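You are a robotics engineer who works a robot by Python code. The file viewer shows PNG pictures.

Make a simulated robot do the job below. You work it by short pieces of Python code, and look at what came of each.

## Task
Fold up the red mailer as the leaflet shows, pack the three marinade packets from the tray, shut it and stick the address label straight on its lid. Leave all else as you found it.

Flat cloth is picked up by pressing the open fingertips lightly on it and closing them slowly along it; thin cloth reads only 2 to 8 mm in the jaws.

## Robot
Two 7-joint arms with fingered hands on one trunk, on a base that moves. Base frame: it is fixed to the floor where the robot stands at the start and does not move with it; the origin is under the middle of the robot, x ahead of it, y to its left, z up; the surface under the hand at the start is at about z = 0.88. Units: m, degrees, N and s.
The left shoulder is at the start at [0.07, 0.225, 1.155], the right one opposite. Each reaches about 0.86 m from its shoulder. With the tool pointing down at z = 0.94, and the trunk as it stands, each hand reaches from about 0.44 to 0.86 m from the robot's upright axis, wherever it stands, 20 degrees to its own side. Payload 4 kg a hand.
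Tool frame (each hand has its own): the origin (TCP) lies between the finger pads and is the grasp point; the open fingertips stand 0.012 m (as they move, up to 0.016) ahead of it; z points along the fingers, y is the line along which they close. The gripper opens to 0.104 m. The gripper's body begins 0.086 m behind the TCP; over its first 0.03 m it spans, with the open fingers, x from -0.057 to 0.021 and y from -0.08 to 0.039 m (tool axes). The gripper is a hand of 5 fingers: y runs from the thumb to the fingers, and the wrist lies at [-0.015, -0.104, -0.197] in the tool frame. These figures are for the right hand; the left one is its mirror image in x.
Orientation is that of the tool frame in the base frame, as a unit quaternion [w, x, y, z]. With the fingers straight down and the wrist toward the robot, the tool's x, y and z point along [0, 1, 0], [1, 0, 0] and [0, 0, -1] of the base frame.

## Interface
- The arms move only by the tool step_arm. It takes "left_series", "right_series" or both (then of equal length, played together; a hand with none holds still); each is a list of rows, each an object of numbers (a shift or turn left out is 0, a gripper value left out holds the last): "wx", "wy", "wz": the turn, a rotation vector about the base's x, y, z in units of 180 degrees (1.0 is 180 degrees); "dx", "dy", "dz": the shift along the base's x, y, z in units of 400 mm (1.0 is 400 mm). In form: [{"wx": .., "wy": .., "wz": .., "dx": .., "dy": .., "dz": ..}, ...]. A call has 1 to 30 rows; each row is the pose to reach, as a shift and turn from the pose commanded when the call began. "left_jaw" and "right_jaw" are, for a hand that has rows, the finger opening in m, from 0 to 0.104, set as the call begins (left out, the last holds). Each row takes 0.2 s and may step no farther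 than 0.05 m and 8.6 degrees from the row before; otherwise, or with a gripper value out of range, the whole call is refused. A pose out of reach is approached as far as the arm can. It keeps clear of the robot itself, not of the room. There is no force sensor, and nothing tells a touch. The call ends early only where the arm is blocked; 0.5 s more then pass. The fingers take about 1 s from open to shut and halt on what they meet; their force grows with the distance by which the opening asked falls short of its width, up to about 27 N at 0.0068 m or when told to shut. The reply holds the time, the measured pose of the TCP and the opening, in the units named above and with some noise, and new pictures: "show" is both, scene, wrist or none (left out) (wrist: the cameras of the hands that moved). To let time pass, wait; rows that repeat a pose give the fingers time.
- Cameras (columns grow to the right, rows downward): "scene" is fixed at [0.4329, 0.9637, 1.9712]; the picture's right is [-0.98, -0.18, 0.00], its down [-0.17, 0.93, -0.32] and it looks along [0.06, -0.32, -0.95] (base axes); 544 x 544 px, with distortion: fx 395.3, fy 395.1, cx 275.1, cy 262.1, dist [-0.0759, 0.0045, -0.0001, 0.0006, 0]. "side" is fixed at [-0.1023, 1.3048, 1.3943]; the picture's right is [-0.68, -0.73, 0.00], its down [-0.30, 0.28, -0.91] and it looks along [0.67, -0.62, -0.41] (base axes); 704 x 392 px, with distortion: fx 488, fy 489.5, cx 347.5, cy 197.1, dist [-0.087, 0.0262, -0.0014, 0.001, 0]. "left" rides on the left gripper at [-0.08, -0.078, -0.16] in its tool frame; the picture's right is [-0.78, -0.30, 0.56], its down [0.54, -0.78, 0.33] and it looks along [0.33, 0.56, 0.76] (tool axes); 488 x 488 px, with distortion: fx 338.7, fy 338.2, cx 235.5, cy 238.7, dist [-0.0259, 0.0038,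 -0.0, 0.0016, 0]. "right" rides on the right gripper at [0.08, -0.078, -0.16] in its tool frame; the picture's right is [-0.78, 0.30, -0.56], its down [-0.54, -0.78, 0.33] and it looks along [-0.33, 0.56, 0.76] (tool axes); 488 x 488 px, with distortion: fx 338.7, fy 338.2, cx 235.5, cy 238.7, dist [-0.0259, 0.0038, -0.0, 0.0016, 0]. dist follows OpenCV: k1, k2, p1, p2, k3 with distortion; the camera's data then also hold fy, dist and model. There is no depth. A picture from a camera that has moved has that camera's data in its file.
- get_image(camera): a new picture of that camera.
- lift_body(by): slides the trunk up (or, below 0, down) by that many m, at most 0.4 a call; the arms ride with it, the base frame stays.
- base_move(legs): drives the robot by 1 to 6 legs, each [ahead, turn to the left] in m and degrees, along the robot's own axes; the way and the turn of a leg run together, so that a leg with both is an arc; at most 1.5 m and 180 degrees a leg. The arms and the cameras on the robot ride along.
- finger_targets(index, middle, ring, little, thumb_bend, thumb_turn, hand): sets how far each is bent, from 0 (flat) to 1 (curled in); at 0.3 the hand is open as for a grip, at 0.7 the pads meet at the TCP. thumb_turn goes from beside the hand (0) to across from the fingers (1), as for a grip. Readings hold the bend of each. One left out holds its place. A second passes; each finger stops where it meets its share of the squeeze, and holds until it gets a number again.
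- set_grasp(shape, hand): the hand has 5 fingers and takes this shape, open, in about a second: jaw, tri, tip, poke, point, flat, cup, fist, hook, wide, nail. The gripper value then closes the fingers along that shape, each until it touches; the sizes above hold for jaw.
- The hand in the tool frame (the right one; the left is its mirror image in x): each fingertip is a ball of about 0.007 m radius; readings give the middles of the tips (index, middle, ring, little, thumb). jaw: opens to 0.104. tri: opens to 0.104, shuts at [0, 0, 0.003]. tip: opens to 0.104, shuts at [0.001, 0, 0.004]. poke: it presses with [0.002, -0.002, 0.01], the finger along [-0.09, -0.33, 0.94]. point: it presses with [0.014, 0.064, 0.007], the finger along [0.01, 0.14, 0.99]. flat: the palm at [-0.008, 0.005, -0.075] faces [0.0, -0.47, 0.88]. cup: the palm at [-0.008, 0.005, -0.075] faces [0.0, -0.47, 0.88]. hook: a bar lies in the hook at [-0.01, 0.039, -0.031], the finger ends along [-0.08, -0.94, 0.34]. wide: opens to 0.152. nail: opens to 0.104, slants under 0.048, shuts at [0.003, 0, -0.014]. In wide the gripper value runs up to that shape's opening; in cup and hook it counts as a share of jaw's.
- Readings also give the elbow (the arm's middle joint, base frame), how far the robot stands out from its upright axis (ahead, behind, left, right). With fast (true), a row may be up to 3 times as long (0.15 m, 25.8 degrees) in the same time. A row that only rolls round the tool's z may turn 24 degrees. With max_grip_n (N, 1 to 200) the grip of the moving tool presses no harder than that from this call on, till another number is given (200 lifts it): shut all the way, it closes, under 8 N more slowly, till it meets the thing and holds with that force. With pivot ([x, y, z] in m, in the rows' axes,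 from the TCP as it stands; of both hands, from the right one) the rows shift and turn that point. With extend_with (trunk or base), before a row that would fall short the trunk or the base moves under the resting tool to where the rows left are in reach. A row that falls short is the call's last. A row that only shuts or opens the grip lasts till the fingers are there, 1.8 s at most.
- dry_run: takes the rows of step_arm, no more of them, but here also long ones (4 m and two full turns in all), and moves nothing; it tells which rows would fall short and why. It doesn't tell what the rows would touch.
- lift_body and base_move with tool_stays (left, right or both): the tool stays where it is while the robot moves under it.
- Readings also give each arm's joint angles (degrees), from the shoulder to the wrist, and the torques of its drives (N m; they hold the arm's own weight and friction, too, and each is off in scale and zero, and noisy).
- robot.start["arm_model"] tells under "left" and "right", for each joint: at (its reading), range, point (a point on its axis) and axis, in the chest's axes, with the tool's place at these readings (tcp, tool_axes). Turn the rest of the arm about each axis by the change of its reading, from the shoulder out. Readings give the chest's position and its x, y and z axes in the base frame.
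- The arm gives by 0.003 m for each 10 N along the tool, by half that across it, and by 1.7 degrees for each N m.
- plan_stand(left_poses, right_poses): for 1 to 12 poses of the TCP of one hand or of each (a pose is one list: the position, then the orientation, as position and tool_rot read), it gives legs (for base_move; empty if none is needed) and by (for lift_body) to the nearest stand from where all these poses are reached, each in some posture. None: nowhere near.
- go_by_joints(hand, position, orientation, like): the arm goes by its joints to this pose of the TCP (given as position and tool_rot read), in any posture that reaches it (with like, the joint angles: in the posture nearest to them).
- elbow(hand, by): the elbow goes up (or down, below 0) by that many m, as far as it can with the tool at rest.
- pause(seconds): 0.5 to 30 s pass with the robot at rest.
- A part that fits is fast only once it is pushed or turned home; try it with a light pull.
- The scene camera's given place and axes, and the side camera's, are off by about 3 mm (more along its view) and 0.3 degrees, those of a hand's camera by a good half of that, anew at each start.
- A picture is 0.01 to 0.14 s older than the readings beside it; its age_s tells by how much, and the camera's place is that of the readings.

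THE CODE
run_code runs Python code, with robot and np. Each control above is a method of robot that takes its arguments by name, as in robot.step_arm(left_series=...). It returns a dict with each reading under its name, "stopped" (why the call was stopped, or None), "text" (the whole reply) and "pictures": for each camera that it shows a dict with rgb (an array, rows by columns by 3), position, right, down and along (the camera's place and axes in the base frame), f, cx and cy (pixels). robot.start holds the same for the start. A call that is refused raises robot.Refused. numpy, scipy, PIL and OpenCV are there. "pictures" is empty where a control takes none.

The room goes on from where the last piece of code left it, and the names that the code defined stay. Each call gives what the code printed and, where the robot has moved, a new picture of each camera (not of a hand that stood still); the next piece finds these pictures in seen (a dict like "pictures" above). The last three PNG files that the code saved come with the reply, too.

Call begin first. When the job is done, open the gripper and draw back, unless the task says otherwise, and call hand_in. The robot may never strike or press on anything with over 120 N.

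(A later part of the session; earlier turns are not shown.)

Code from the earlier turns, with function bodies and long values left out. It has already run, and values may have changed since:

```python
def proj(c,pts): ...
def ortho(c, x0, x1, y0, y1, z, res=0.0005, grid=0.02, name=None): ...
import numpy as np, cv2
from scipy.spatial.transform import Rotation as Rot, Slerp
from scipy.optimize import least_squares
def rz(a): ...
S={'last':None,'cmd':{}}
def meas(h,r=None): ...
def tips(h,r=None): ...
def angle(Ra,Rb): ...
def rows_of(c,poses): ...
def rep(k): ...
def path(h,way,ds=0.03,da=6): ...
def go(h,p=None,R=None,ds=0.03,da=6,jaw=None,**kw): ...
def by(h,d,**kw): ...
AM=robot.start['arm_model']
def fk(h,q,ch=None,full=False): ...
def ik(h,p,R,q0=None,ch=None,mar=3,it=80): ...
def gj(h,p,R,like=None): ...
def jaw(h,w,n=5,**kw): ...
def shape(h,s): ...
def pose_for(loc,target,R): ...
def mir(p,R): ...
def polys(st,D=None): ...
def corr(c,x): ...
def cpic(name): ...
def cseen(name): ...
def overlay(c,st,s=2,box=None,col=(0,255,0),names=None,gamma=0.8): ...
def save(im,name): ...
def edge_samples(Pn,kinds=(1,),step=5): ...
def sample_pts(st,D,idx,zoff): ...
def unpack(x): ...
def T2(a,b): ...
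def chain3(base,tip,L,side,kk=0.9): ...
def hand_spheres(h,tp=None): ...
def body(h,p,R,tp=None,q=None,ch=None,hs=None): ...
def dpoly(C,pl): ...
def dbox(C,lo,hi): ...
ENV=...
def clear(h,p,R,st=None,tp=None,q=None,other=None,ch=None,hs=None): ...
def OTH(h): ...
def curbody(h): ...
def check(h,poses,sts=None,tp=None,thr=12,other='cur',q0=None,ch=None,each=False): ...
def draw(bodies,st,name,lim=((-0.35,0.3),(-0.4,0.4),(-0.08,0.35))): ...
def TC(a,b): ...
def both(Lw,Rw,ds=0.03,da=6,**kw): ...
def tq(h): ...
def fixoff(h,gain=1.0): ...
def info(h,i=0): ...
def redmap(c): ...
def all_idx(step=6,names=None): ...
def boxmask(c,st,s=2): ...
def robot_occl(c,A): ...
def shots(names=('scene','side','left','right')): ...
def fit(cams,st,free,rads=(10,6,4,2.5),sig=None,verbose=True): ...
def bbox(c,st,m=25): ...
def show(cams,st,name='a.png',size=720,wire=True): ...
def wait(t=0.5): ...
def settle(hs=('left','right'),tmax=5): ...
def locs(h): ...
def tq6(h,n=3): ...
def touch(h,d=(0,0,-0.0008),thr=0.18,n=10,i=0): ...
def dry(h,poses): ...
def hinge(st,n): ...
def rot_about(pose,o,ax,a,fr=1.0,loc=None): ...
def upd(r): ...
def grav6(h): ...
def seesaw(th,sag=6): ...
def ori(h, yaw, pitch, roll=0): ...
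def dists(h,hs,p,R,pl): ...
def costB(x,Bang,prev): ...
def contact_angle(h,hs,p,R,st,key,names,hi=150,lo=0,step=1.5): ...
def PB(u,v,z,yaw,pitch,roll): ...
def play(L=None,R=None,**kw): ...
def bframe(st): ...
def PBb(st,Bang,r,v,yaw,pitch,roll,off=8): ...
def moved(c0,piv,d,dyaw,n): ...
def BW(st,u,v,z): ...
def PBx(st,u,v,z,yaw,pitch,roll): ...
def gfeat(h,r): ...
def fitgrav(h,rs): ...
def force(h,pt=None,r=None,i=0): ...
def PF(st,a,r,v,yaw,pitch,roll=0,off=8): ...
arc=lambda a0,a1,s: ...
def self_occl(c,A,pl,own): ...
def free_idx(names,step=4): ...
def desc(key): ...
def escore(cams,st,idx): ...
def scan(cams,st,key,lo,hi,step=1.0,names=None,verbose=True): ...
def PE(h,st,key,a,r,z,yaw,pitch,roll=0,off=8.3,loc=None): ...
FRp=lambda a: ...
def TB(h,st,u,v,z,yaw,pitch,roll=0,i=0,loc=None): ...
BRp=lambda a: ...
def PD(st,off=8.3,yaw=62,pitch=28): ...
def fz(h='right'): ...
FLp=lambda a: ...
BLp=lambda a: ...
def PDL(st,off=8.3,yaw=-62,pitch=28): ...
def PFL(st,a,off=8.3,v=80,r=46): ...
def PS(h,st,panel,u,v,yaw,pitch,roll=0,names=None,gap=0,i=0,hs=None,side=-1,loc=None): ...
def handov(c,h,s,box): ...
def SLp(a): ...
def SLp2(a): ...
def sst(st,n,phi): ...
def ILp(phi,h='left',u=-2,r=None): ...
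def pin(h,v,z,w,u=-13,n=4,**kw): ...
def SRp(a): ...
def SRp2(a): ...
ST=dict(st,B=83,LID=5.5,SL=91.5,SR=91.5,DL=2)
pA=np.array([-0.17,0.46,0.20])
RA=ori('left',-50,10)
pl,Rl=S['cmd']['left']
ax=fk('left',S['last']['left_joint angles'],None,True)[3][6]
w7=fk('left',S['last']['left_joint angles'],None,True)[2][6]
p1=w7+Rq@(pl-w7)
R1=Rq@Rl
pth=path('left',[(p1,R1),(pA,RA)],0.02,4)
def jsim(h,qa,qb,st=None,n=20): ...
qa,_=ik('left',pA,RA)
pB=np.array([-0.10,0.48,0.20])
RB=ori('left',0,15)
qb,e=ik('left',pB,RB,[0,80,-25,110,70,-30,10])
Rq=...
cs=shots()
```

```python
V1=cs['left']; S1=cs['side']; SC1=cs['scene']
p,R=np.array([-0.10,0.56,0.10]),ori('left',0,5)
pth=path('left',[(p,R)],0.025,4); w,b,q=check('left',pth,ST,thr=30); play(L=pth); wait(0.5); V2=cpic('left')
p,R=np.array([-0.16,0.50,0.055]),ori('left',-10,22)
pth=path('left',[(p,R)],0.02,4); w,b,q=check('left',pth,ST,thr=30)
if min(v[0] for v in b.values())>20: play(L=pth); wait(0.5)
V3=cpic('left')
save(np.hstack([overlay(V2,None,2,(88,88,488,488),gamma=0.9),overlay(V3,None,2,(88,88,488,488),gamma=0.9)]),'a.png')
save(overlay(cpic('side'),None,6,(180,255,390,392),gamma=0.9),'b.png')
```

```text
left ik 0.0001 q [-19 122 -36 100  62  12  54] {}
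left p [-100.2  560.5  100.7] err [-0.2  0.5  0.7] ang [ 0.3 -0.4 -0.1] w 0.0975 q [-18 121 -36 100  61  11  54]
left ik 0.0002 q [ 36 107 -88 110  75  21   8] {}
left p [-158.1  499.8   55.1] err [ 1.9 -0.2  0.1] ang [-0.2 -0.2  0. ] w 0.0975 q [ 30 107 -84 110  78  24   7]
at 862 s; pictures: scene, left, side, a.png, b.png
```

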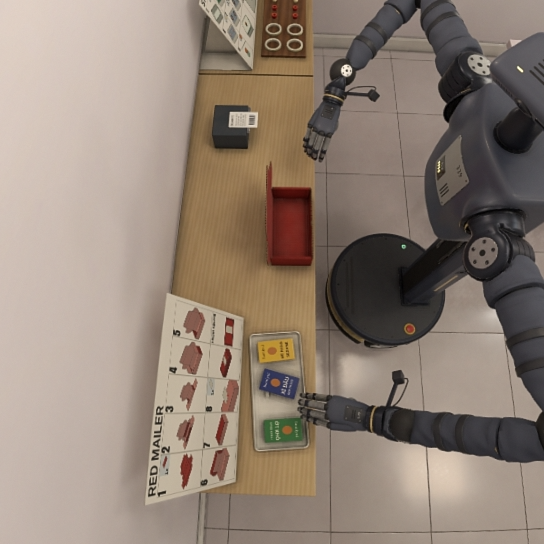

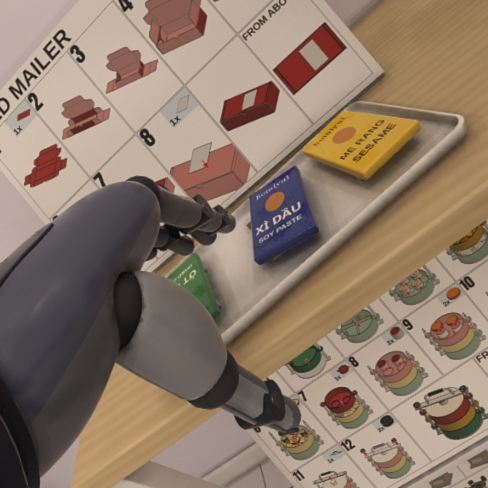

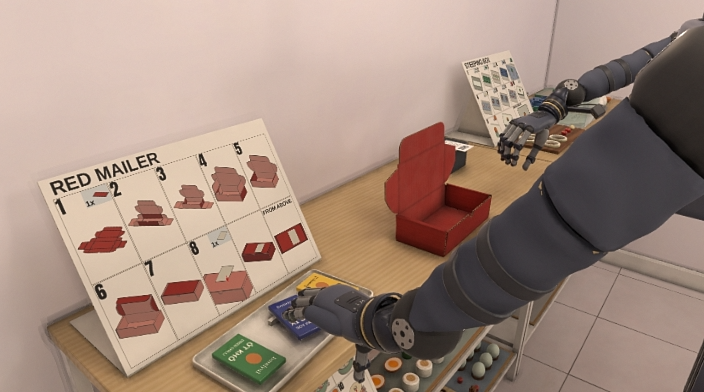

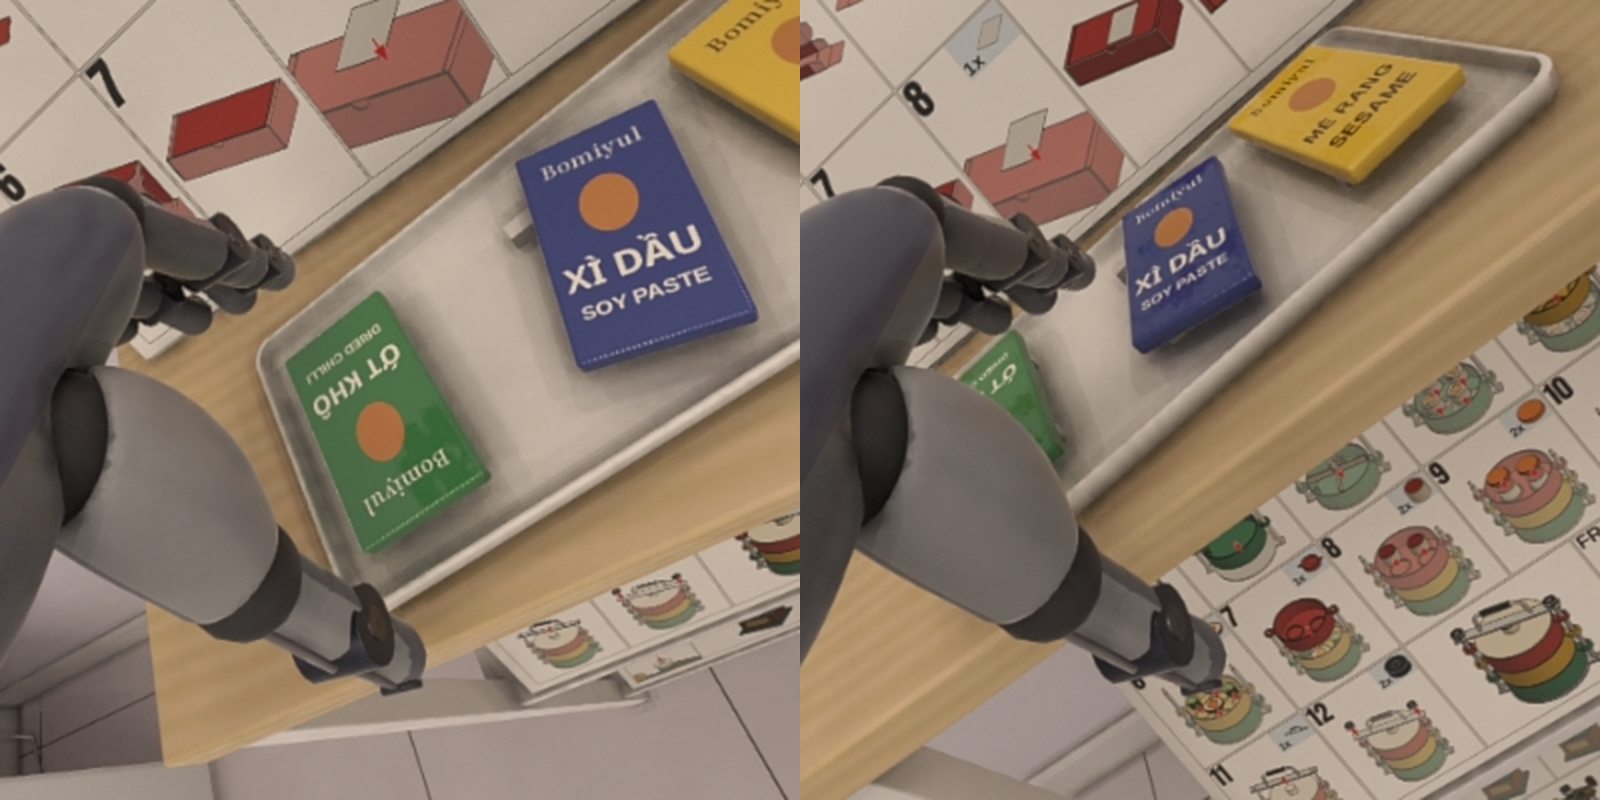

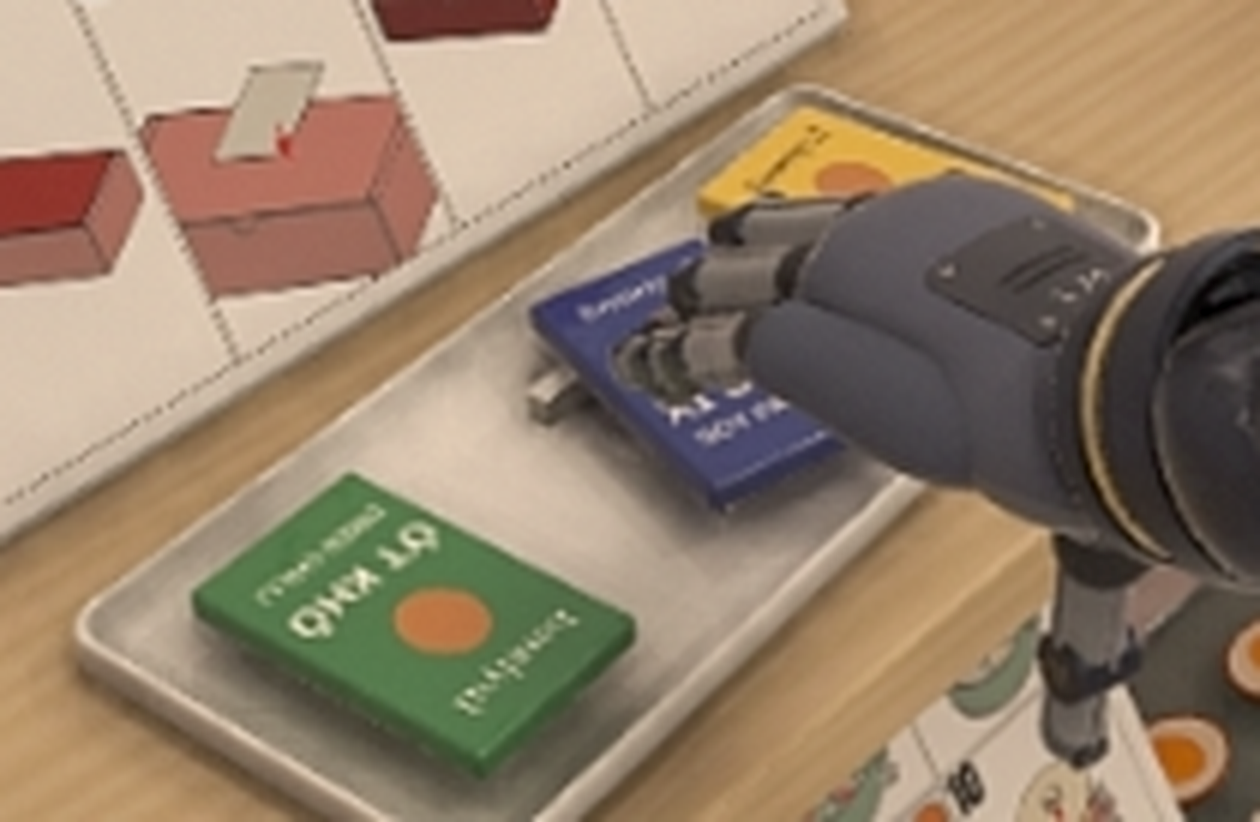

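```python
from scipy.spatial import ConvexHull
def cmask(c,col):
    s=3; im=cv2.resize(c['rgb'],None,fx=s,fy=s,interpolation=cv2.INTER_CUBIC); hsv=cv2.cvtColor(im,cv2.COLOR_RGB2HSV).astype(int); H,Sa,V=hsv[...,0],hsv[...,1],hsv[...,2]
    m={'y':(H>=17)&(H<=30)&(Sa>150)&(V>70),'b':(H>=105)&(H<=135)&(Sa>75)&(V>30),'g':(H>=42)&(H<=80)&(Sa>75)&(V>30)}[col]
    return m.astype(np.uint8),s
def cub(x,D):
    L,W,T=D; P=np.array([[a*L/2,b*W/2,-t*T] for t in (0,1) for a in (-1,1) for b in (-1,1)])
    return (P@rz(x[2]).T+[x[0],x[1],x[3]])/1000
def outline(c,col,x,D):
    m,s=cmask(c,col); uv=proj(c,cub(x,D)); roi=np.zeros_like(m); cv2.fillConvexPoly(roi,((uv[ConvexHull(uv).vertices]+0.5)*s).astype(np.int32),1)
    roi=cv2.dilate(roi,np.ones((45,45),np.uint8)); m=cv2.morphologyEx(m*roi,cv2.MORPH_OPEN,np.ones((3,3),np.uint8))
    cn,_=cv2.findContours(m,cv2.RETR_EXTERNAL,cv2.CHAIN_APPROX_NONE); cn=max(cn,key=cv2.contourArea)
    hull=cv2.convexHull(cn); pts=cn[:,0,:].astype(float)
    d=np.array([abs(cv2.pointPolygonTest(hull,(float(a),float(b)),True)) for a,b in pts]); pts=pts[d<2.5]
    return (pts[::3]+0.5)/s-0.5
def hulld(uv,pts):
    E=ConvexHull(uv).equations; return (pts@E[:,:2].T+E[:,2]).max(1)
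PK={'y':[-35,373,6,22],'b':[-45,462,-15,22],'g':[-58,578,4,22]}; D0=[96,56,8]
S2=cpic('side'); SC2=cpic('scene')
views={'y':[V1,V3,SC1,S1],'b':[V1,V2,V3,S1,SC2],'g':[V2,SC2,S1]}
ob={k:[(c,outline(c,k,PK[k],D0)) for c in views[k]] for k in PK}
def resP(x):
    return np.concatenate([hulld(proj(c,cub(x[3+4*i:7+4*i],x[:3])),p) for i,k in enumerate('ybg') for c,p in ob[k]])
sol=least_squares(resP,np.r_[D0,PK['y'],PK['b'],PK['g']].astype(float),loss='cauchy',f_scale=0.8); x=sol.x
DP=x[:3]; PK={k:x[3+4*i:7+4*i] for i,k in enumerate('ybg')}; print(np.round(DP,1),{k:np.round(v,1) for k,v in PK.items()},np.median(abs(sol.fun)))
def drawcub(im,c,P,s,box):
    uv=(proj(c,P)+0.5-box[:2])*s-0.5
    for a,b in ((0,1),(1,3),(3,2),(2,0),(4,5),(5,7),(7,6),(6,4),(0,4),(1,5),(2,6),(3,7)): cv2.line(im,tuple(int(v) for v in uv[a]),tuple(int(v) for v in uv[b]),(255,0,255),1,cv2.LINE_AA)
ims=[]
for c,box in ((V2,(200,100,488,388)),(V3,(200,60,488,348))):
    im=overlay(c,None,3,box)
    for k in PK: drawcub(im,c,cub(PK[k],DP),3,box)
    ims.append(im)
save(np.hstack(ims),'a.png')
```

```text
[95.2 54.4  5.2] {'y': array([-38.5, 371.5,   7.6,  23.7]), 'b': array([-46.3, 457.9, -14. ,  22.5]), 'g': array([-57.7, 575.4,   4.9,  20.8])} 0.5313542546963674
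at 864 s; pictures: a.png
```

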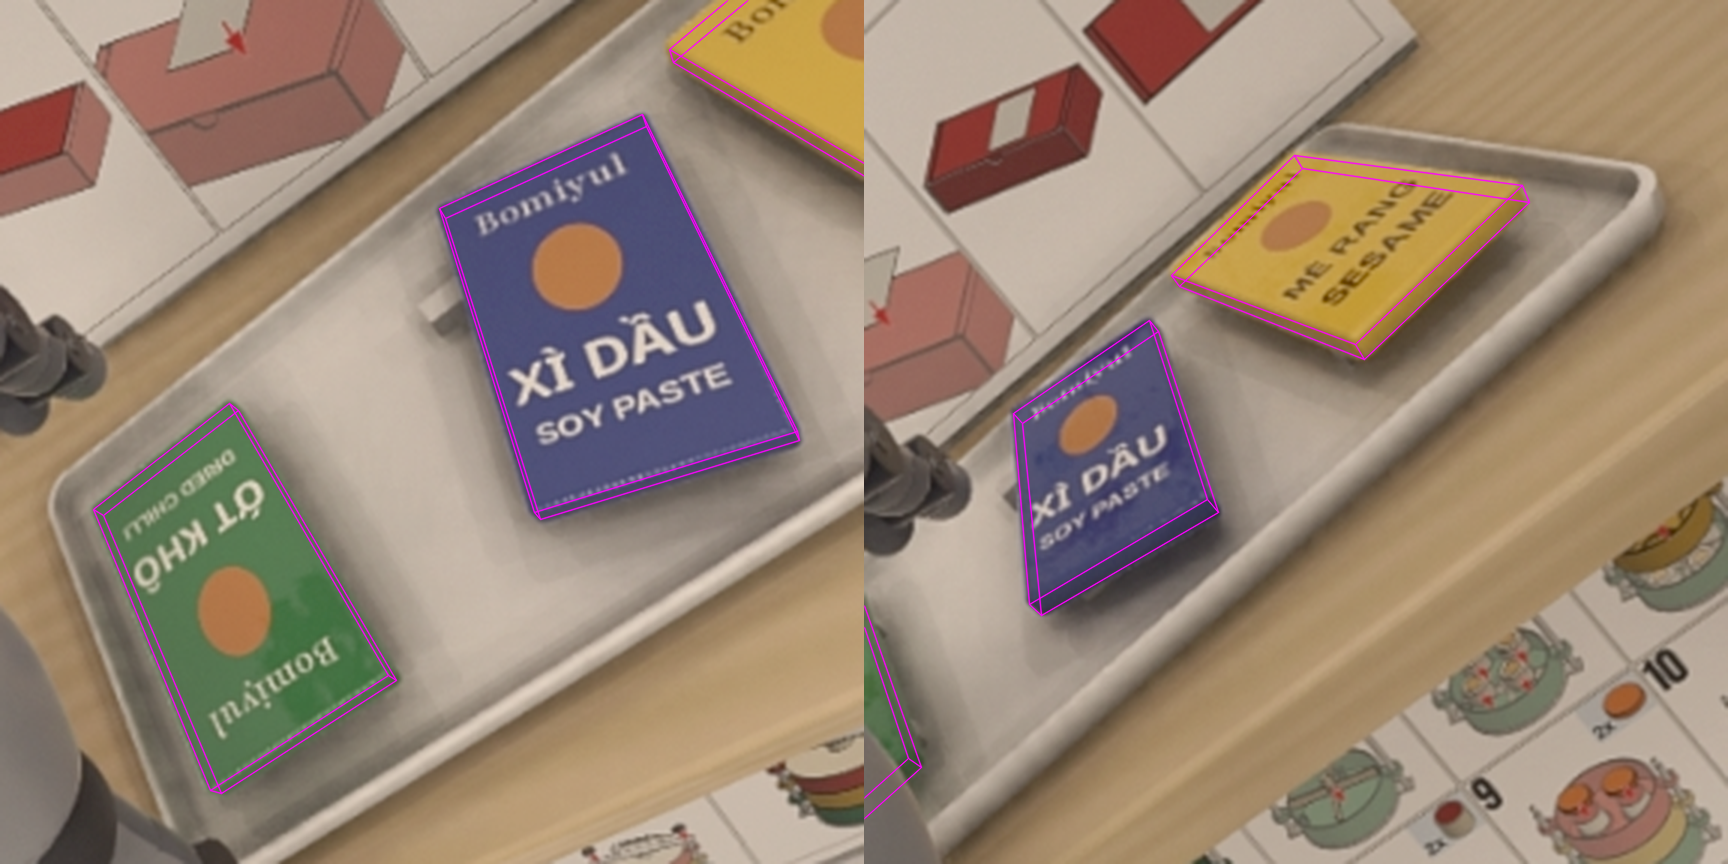

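```python
pth=path('left',[(np.array([-0.11,0.42,0.12]),ori('left',10,8))],0.025,4); check('left',pth,ST,thr=30); play(L=pth)
shape('left','tri'); jaw('left',0.068); settle(('left',)); print(locs('left'))
ENV['tray']=([-0.125,0.312,0],[0.045,0.632,0.008])
def pickpose(k,dz=0):
    x=PK[k]; R_=ori('left',90+x[2],0); lm=np.array([0,0,0.0036])
    return (pose_for(lm,np.array([x[0],x[1],19.3+dz])/1000,R_),R_)
for k in 'ybg':
    a=path('left',[pickpose(k,90),pickpose(k)],0.03,6); w,b,q=check('left',a,ST,thr=25); dry('left',a)
# placing
for du in (-8,-4,0,4):
  for pit in (-5,0,5):
    R_=rz(ST['yaw'])@ori('left',0,pit); p=pose_for(np.array([0,0,0.0036]),BW(ST,du,0,9.5),R_)
    print(du,pit,{k:v for k,v in clear('left',p,R_,ST).items() if k in('F','B','LID')})
```

```text
left ik 0.0002 q [-27 140 -27 129 161  32 -21] {}
left p [-109.   418.6  119.7] err [ 1.  -1.4 -0.3] ang [-0.1  0.1  0.1] w 0.0975 q [-25 138 -27 130 164  31 -26]
[[-8.0, 41.4, 4.0], [8.7, 41.1, 3.4], [24.9, -6.6, -54.9], [36.1, -8.9, -61.3], [0.2, -42.4, 2.5]]
left ik 0.1523 q [-58 144  -8  93 161 -18  77] {'table': (11.9, 'iT', 17), 'tray': (3.9, 'iT', 17)}
dry: left hand would fall short: row 2, 3, 4, 5, 6, 7, 8, 9, 10, 11, 12, 13, 14, 15, 16, 17, 18 (row 2: joint 2, 5 at its end (1 is at the shoulder); short by 0.006 m and 6.0 degrees; another posture of the arm reaches the last pose; with extend_with the robot looks for a place from which the rows are in reach)
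left fingertips at the last pose, as now bent (base frame): [[0.437, 0.887, 0.899], [0.421, 0.882, 0.899], [0.419, 0.832, 0.958], [0.409, 0.828, 0.965], [0.452, 0.805, 0.9]]
left ik 0.1056 q [-56 144 -18  96 161   2  50] {'table': (11.9, 'iT', 14), 'tray': (3.9, 'iT', 14)}
dry: left hand would fall short: row 2, 3, 4, 5, 6, 7, 8, 9, 10, 11, 12, 13, 14, 15 (row 2: joint 2, 5 at its end (1 is at the shoulder); short by 0.005 m and 4.0 degrees; another posture of the arm reaches the last pose; with extend_with the robot looks for a place from which the rows are in reach)
left fingertips at the last pose, as now bent (base frame): [[0.433, 0.97, 0.899], [0.416, 0.971, 0.899], [0.395, 0.925, 0.958], [0.384, 0.925, 0.965], [0.417, 0.888, 0.9]]
left ik 0.0821 q [-63 144  -6  84  95 -41 133] {'table': (11.9, 'iT', 17), 'tray': (3.9, 'iT', 17)}
dry: left hand would fall short: row 2, 3, 4, 5, 6, 7, 8, 9, 10, 11, 12, 13, 14, 15, 16, 17, 18 (row 2: joint 2, 5 at its end (1 is at the shoulder); short by 0.003 m and 2.0 degrees; another posture of the arm reaches the last pose; with extend_with the robot looks for a place from which the rows are in reach)
left fingertips at the last pose, as now bent (base frame): [[0.391, 1.086, 0.899], [0.375, 1.082, 0.899], [0.37, 1.032, 0.958], [0.36, 1.028, 0.965], [0.402, 1.003, 0.9]]
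-8 -5 {'F': (-6.0, 't3'), 'B': (2.4, 'm2'), 'LID': (7.2, 'm1')}
-8 0 {'F': (-8.2, 't3'), 'B': (6.4, 'm2'), 'LID': (9.9, 'm2')}
-8 5 {'F': (-10.1, 't2'), 'B': (9.6, 'm3'), 'LID': (12.0, 'm2')}
-4 -5 {'F': (-2.0, 't3'), 'B': (-1.6, 'm2'), 'LID': (3.4, 'm1')}
-4 0 {'F': (-4.2, 't3'), 'B': (2.4, 'm2'), 'LID': (6.5, 'm2')}
-4 5 {'F': (-6.5, 't2'), 'B': (5.6, 'm3'), 'LID': (8.1, 'm2')}
0 -5 {'F': (2.0, 't3'), 'B': (-5.6, 'm2'), 'LID': (-0.2, 'm1')}
0 0 {'F': (-0.2, 't3'), 'B': (-1.5, 'm2'), 'LID': (2.9, 'm1')}
0 5 {'F': (-2.6, 't2'), 'B': (1.7, 'm3'), 'LID': (4.2, 'm2')}
4 -5 {'F': (5.9, 't3'), 'B': (-9.1, 'm2'), 'LID': (-3.3, 'm1')}
4 0 {'F': (3.8, 't3'), 'B': (-5.5, 'm2'), 'LID': (-1.1, 'm1')}
4 5 {'F': (1.3, 't2'), 'B': (-2.3, 'm3'), 'LID': (0.5, 'm2')}
at 871 s; pictures: scene, left, side
```

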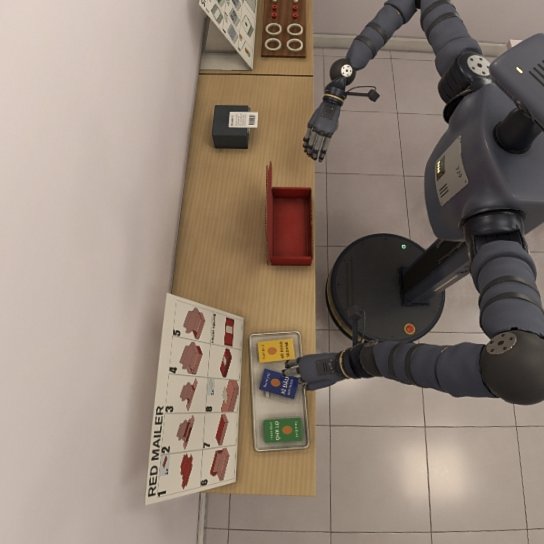

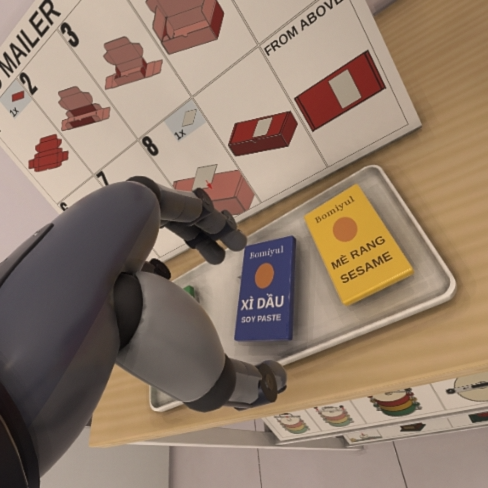

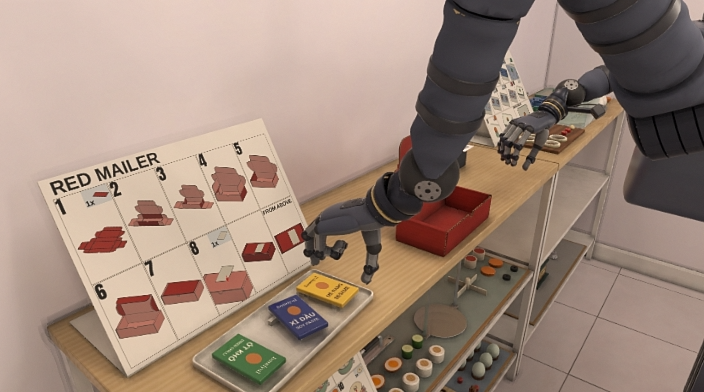

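```python
cs=shots(('side','left'))
save(np.hstack([handov(cs['side'],'left',7,(295,185,405,295)),overlay(cs['side'],None,7,(295,185,405,295))]),'a.png')
rng=np.random.default_rng(0)
def sols(h,p,R,n=40,mar=8,ch=None):
    rg=np.array(AM[h]['range']); out=[]
    for k in range(n):
        q,e=ik(h,p,R,rg[:,0]+(rg[:,1]-rg[:,0])*rng.uniform(0.15,0.85,7),ch=ch,mar=mar,it=60)
        if e<5e-4: out.append((min((q-rg[:,0]).min(),(rg[:,1]-q).min()),q,fk(h,q,ch,True)[2][3]))
    out.sort(key=lambda t:-t[0]); return out
for k in 'ybg':
    print(k)
    for m,q,e in sols('left',*pickpose(k))[:5]: print('  ',round(m),np.round(q).astype(int),np.round(e*1000))
R_=ori('left',0,0); print('place')
for m,q,e in sols('left',BW(ST,0,0,12),R_)[:6]: print('  ',round(m),np.round(q).astype(int),np.round(e*1000))
```

```text
y
   13 [  76   51  -98   95 -122  102  -35] [-256.  464.  322.]
   12 [  27  -11   20   95  -57 -102   62] [-306.  162.   99.]
   11 [ 101   42 -136   95   76  -83  153] [-219.  432.  412.]
   11 [  27  -12   21   95  -58 -101   62] [-304.  156.  101.]
   10 [  28  -13   22   95  -59 -101   61] [-303.  152.  103.]
b
   32 [  83   66 -110  101   48  -83  123] [-320.  513.  355.]
   29 [ 72  67 -95 101  44 -86 120] [-331.  516.  331.]
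   26 [ 61  67 -82 101  41 -89 116] [-340.  515.  311.]
   26 [ 61  67 -81 101  41 -89 116] [-340.  515.  310.]
   22 [  52   66  -71  101 -142   92  -67] [-346.  514.  293.]
g
   34 [  79   70 -104   84   54  -81  120] [-341.  522.  349.]
   32 [  75   70  -98   84 -128   83  -61] [-344.  523.  342.]
   28 [ 61  70 -79  84  47 -87 116] [-354.  523.  318.]
   27 [ 34   6  40  84 -46 -88  45] [-277.  269.  116.]
   26 [  37    3   45   84  130   84 -138] [-263.  252.  124.]
place
   30 [ 68  23 -98 112  27 -85  96] [-183.  330.  258.]
   26 [  89   16 -121  112   38  -73  115] [-148.  292.  362.]
   21 [  88   16 -120  112 -143   74  -66] [-150.  296.  356.]
   21 [ 38  19 -66 112   9 -94  68] [-267.  311.  135.]
   20 [ 33  17 -61 112   5 -95  62] [-288.  297.  115.]
   20 [ 30  15 -58 112   2 -95  59] [-298.  290.  107.]
at 871 s; pictures: a.png
```

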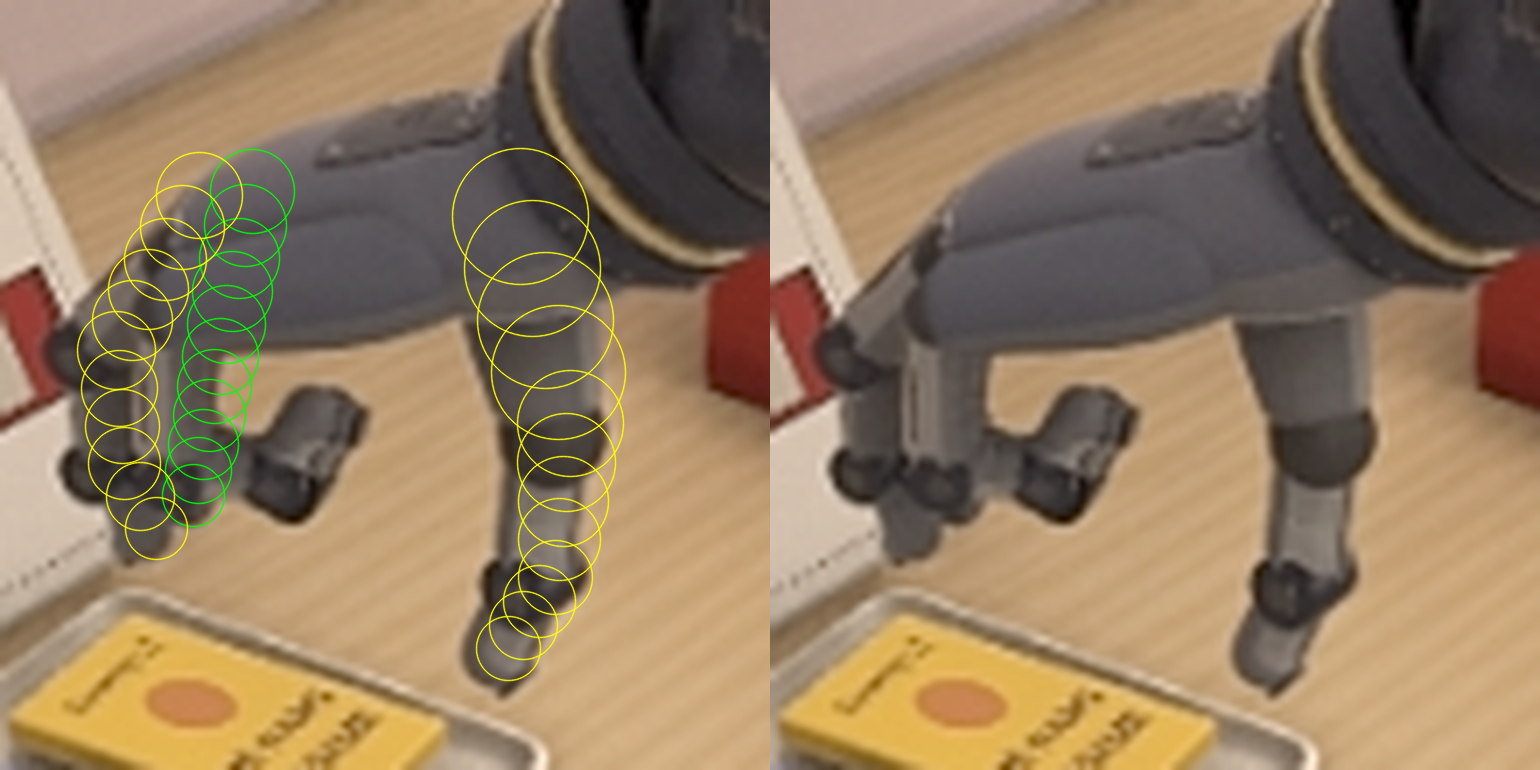

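```python
pC=np.array([-0.10,0.47,0.15]); RC=ori('left',60,0)
qc,e=ik('left',pC,RC,[80,70,-105,110,45,-83,120]); print(np.round(qc),e)
jsim('left',S['last']['left_joint angles'],qc,ST,40)
for m,q,e in sols('left',pC,RC)[:8]: print('  ',round(m),np.round(q).astype(int),np.round(e*1000))
```

```text
[  94.   86. -100.  121.   50.  -89.   97.] 3.966320023076154e-06
[-202.  375.   88.] [-100.  470.  150.] {'table': (59.9, 'mT'), 'tray': (56.6, 'iT')}
   23 [  94   86 -100  121   50  -89   97] [-429.  548.  379.]
   23 [  68   86  -73  121 -131   90  -84] [-430.  548.  370.]
   23 [  68   86  -74  121 -131   90  -84] [-430.  548.  370.]
   23 [ -23  107    7  121 -123   75  -72] [-412.  534.  465.]
   23 [-22 121  -3 121  61 -62 116] [-389.  503.  529.]
   23 [-22 109   5 121  58 -74 108] [-411.  532.  471.]
   23 [-30 100  19 121  54 -82 103] [-422.  544.  423.]
   21 [ 27  83 -29 121  47 -94  93] [-432.  546.  343.]
at 871 s; pictures: none, as the robot has not moved
```

```python
pth=path('left',[(np.array([-0.13,0.44,0.17]),ori('left',3,14))],0.02,4); check('left',pth,ST); r=robot.dry_run(left_series=rows_of(S['cmd']['left'],pth)); print(r['text'][:200])
if 'every row' in r['text']: play(L=pth)
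pC=np.array([-0.09,0.47,0.17]); qc,e=ik('left',pC,RC,qc); print(np.round(qc),e)
jsim('left',S['last']['left_joint angles'],qc,ST,40)
gj('left',pC,RC,like=[float(x) for x in qc])
for k in 'gby':
    a=path('left',[pickpose(k,70),pickpose(k)],0.03,6); w,b,q=check('left',a,ST,thr=25); dry('left',a)
```

```text
left ik 0.0 q [ -2 133 -44 131 145  22 -24] {}
every row is in reach
left fingertips at the last pose, as now bent (base frame): [[0.382, 0.9, 1.056], [0.379, 0.917, 1.056], [0.316, 0.921, 1.102], [0.311, 0.931, 1.108], [0.301, 0.892, 1.037]]
left p [-130.1  439.7  170.1] err [-0.1 -0.3  0.1] ang [ 0.1 -0.1  0.3] w 0.0671 q [ -2 134 -43 132 147  22 -25]
[ 96.  85. -98. 119.  52. -91.  95.] 2.2884955384662356e-06
[-190.  376.  103.] [-90. 470. 171.] {'table': (74.3, 'mT'), 'tray': (68.4, 'mT')}
left p [-89.3 468.6 169.8] err [ 0.7 -1.4 -0.2] ang [ 0.1 -0.1 -0.1] w 0.0671 q [ 71  85 -75 120  50 -91  95]
left ik 0.0 q [ 61  69 -81  83  47 -85 117] {'table': (11.9, 'iT', 8), 'tray': (3.9, 'iT', 8)}
dry: every row is in reach
left fingertips at the last pose, as now bent (base frame): [[0.391, 1.086, 0.899], [0.375, 1.082, 0.899], [0.37, 1.032, 0.958], [0.36, 1.028, 0.965], [0.402, 1.003, 0.9]]
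left ik 0.0 q [ 60  66 -82 100  40 -88 117] {'table': (11.9, 'iT', 5), 'tray': (3.9, 'iT', 5)}
dry: every row is in reach
left fingertips at the last pose, as now bent (base frame): [[0.433, 0.97, 0.899], [0.416, 0.971, 0.899], [0.395, 0.925, 0.958], [0.384, 0.925, 0.965], [0.417, 0.888, 0.9]]
left ik 0.0 q [  69   51  -91   94   53 -104  143] {'table': (11.9, 'iT', 9), 'tray': (3.9, 'iT', 9)}
dry: every row is in reach
left fingertips at the last pose, as now bent (base frame): [[0.437, 0.887, 0.899], [0.421, 0.882, 0.899], [0.419, 0.832, 0.958], [0.408, 0.828, 0.965], [0.452, 0.805, 0.9]]
at 876 s; pictures: scene, left, side
```

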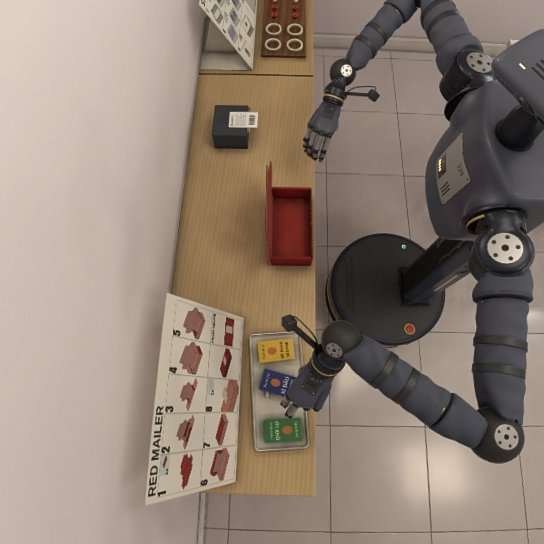

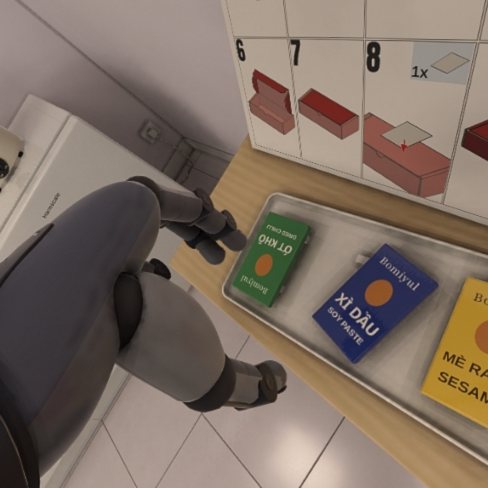

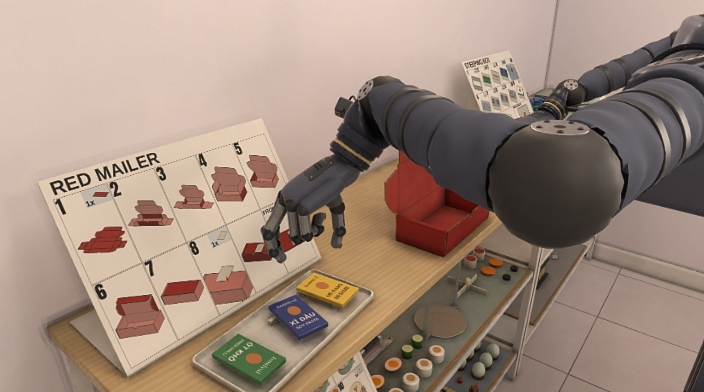

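```python
V4=cpic('left')
a=path('left',[pickpose('b',70),pickpose('b',22)],0.025,6); play(L=a); fixoff('left'); wait(0.5)
def pkview(k,name='a.png'):
    cs=shots(('left','side')); c=cs['left']; im=overlay(c,None,2,(88,88,488,488)); drawcub(im,c,cub(PK[k],DP),2,(88,88,488,488))
    c=cs['side']; uv=proj(c,cub(PK[k],DP)).mean(0); b=(int(uv[0])-57,min(278,int(uv[1])-70)); b=b+(b[0]+114,b[1]+114); im2=overlay(c,None,800/114,b); drawcub(im2,c,cub(PK[k],DP),800/114,b)
    save(np.hstack([im,cv2.resize(im2,(800,800))]),name); return cs
cs=pkview('b')
```

```text
left p [-46.3 458.5  44.9] err [-0.   0.6  0. ] ang [-0.1  0.  -0.1] w 0.0671 q [ 60  67 -79 102  41 -91 115]
at 878 s; pictures: scene, left, side, a.png
```

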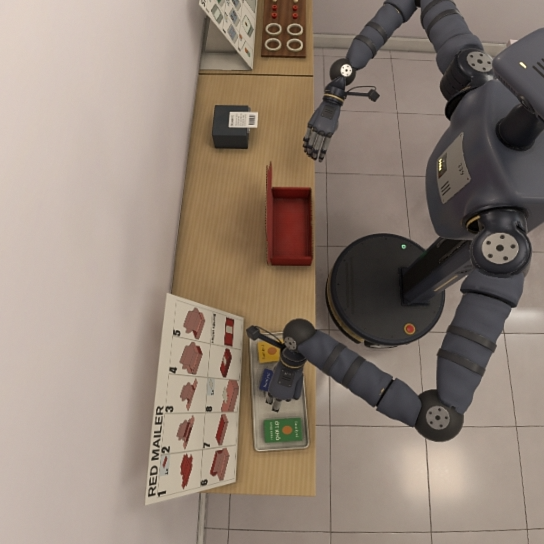

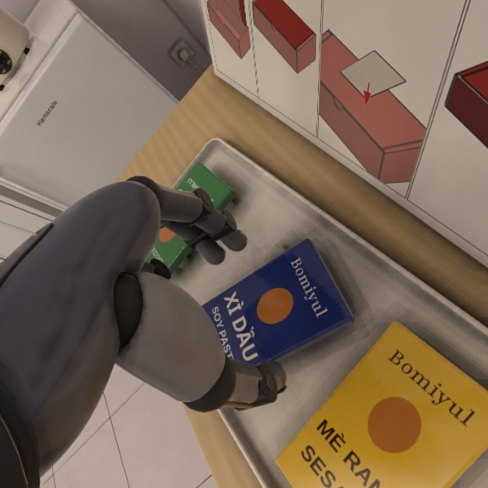

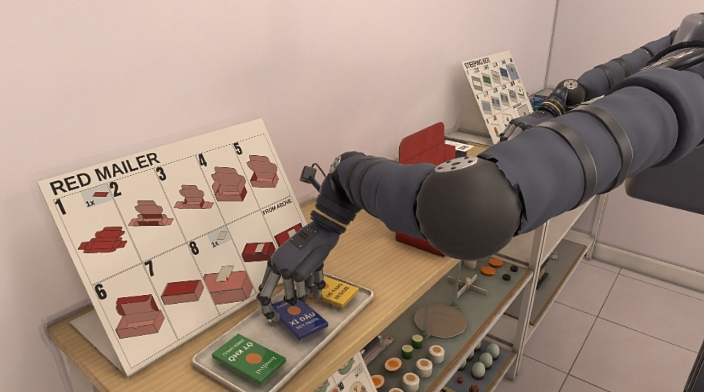

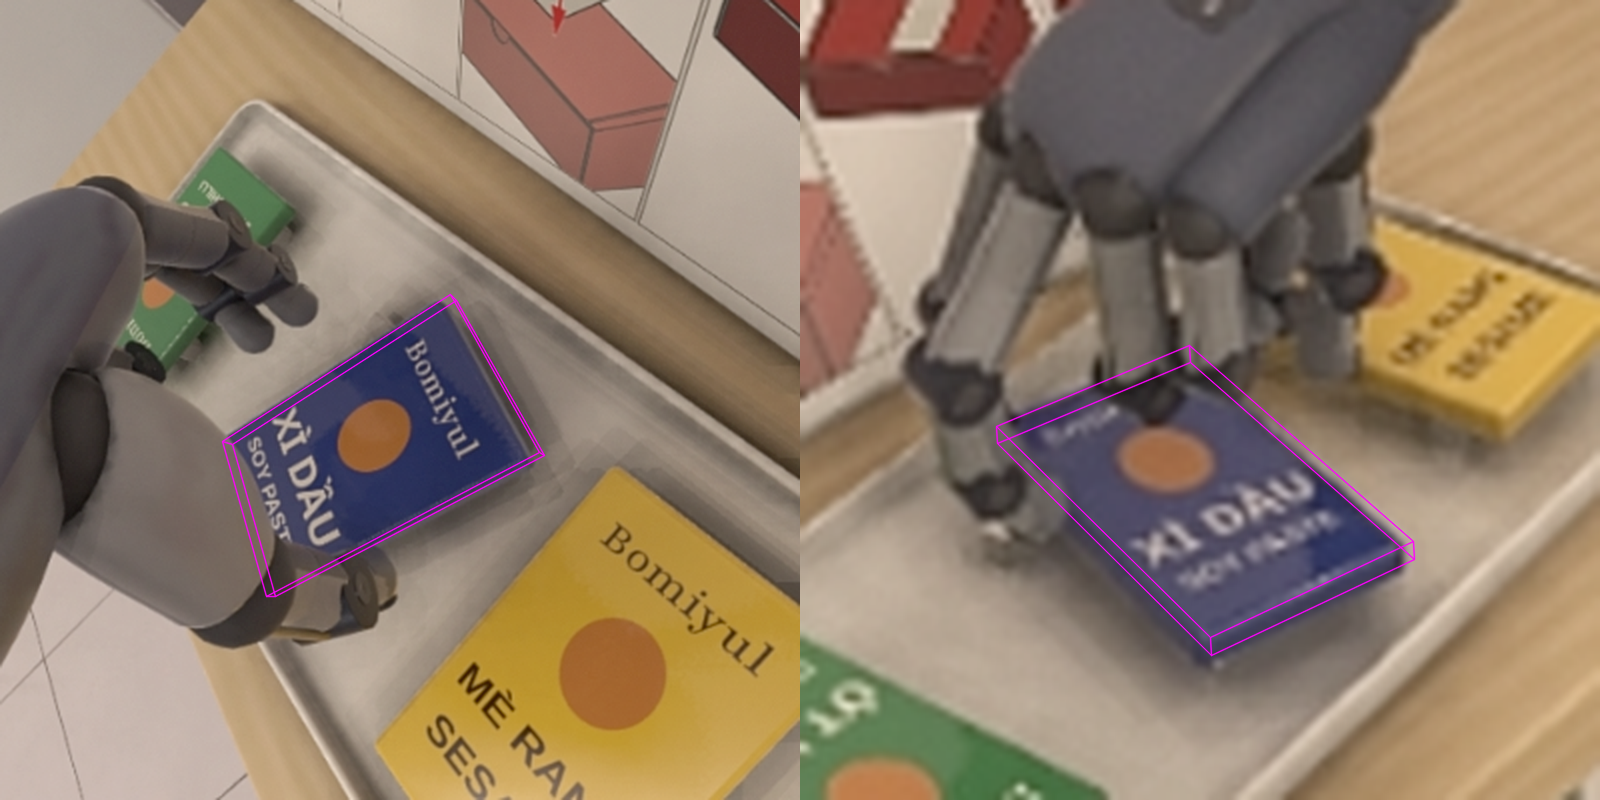

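```python
V5=cs['left']; S5=cs['side']
for k,vs in (('y',[V4,V5]),('b',[V4,V5,V5]),('g',[V4,S5])):
    for c in vs:
        p=outline(c,k,PK[k],DP); p=p[(p[:,0]<484)&(p[:,1]<484)]; ob[k].append((c,p))
for k in ob: ob[k]=[(c,p[(p[:,0]<c['rgb'].shape[1]-4)&(p[:,1]<c['rgb'].shape[0]-4)]) for c,p in ob[k]]
def resQ(x):
    return np.concatenate([hulld(proj(c,cub(np.r_[x[4+3*i:7+3*i],x[3]],x[:3])),p) for i,k in enumerate('ybg') for c,p in ob[k]])
sol=least_squares(resQ,np.r_[DP,21,PK['y'][:3],PK['b'][:3],PK['g'][:3]],loss='soft_l1',f_scale=1.0); x=sol.x
DP=x[:3]; PK={k:np.r_[x[4+3*i:7+3*i],x[3]] for i,k in enumerate('ybg')}; print(np.round(DP,1),{k:np.round(v,1) for k,v in PK.items()},np.median(abs(sol.fun)))
cs=pkview('b')
```

```text
[93.5 53.8  5.6] {'y': array([-38.4, 371.9,   7.4,  24.6]), 'b': array([-48.8, 458.5, -14. ,  24.6]), 'g': array([-59.9, 574.4,   5.1,  24.6])} 0.5877251259255445
at 878 s; pictures: a.png
```

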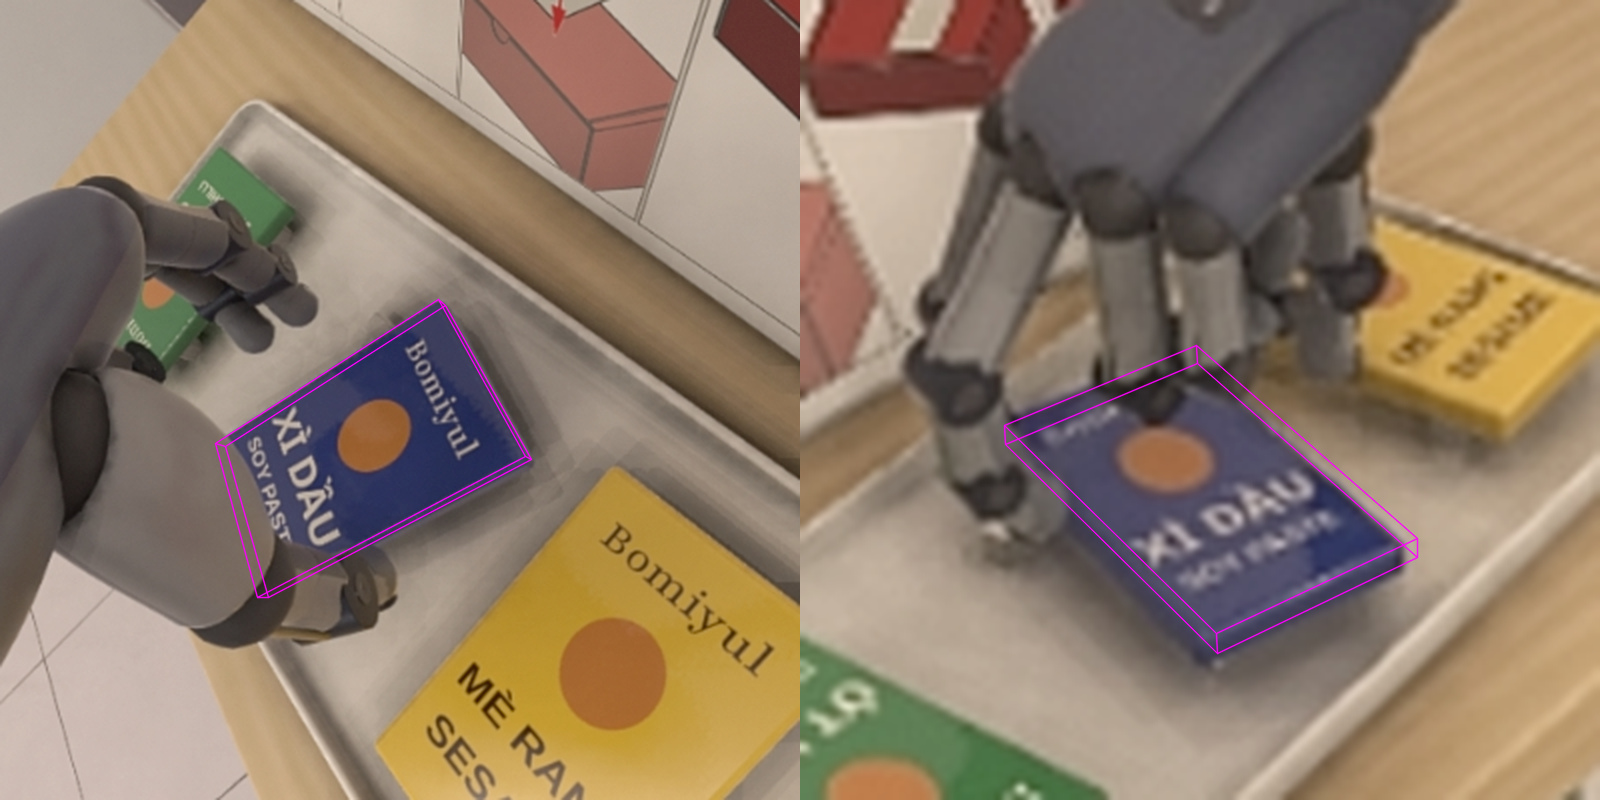

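```python
def pickpose(k,dz=0):
    x=PK[k]; R_=ori('left',90+x[2],0); lm=np.array([0,0,0.0036])
    return (pose_for(lm,np.array([x[0],x[1],20.8+dz])/1000,R_),R_)
go('left',*pickpose('b'),ds=0.006); fixoff('left'); print(np.round(tips('left')*1000,1))
jaw('left',0.0,n=8,max_grip_n=7); print(S['last']['left_grip_width'],locs('left'))
by('left',(0,0,0.012),ds=0.004); print(S['last']['left_grip_width'],locs('left'))
cs=pkview('b')
```

```text
left p [-48.2 458.6  23. ] err [ 0.6  0.1 -1.4] ang [-0.1  0.1 -0.1] w 0.0671 q [ 59  67 -82 100  40 -88 117]
[[-30.3 496.7  18.9]
 [-46.6 500.5  19.5]
 [-73.8 458.3  78. ]
 [-85.2 458.9  84.4]
 [-58.8 417.5  20.6]]
0.0513 [[-8.7, 32.0, 4.4], [8.6, 32.9, 4.5], [25.5, -4.2, -65.8], [36.7, -5.0, -71.7], [-0.1, -33.3, 3.5]]
left p [-49.5 458.5  36.8] err [-1.3 -0.   1.8] ang [-0.1  0.  -0.1] w 0.0513 q [ 60  68 -81 102  41 -90 116]
0.0513 [[-8.7, 32.0, 4.4], [8.6, 32.9, 4.5], [25.5, -4.2, -65.8], [36.7, -5.0, -71.7], [-0.2, -34.1, 3.3]]
at 883 s; pictures: scene, left, side, a.png
```

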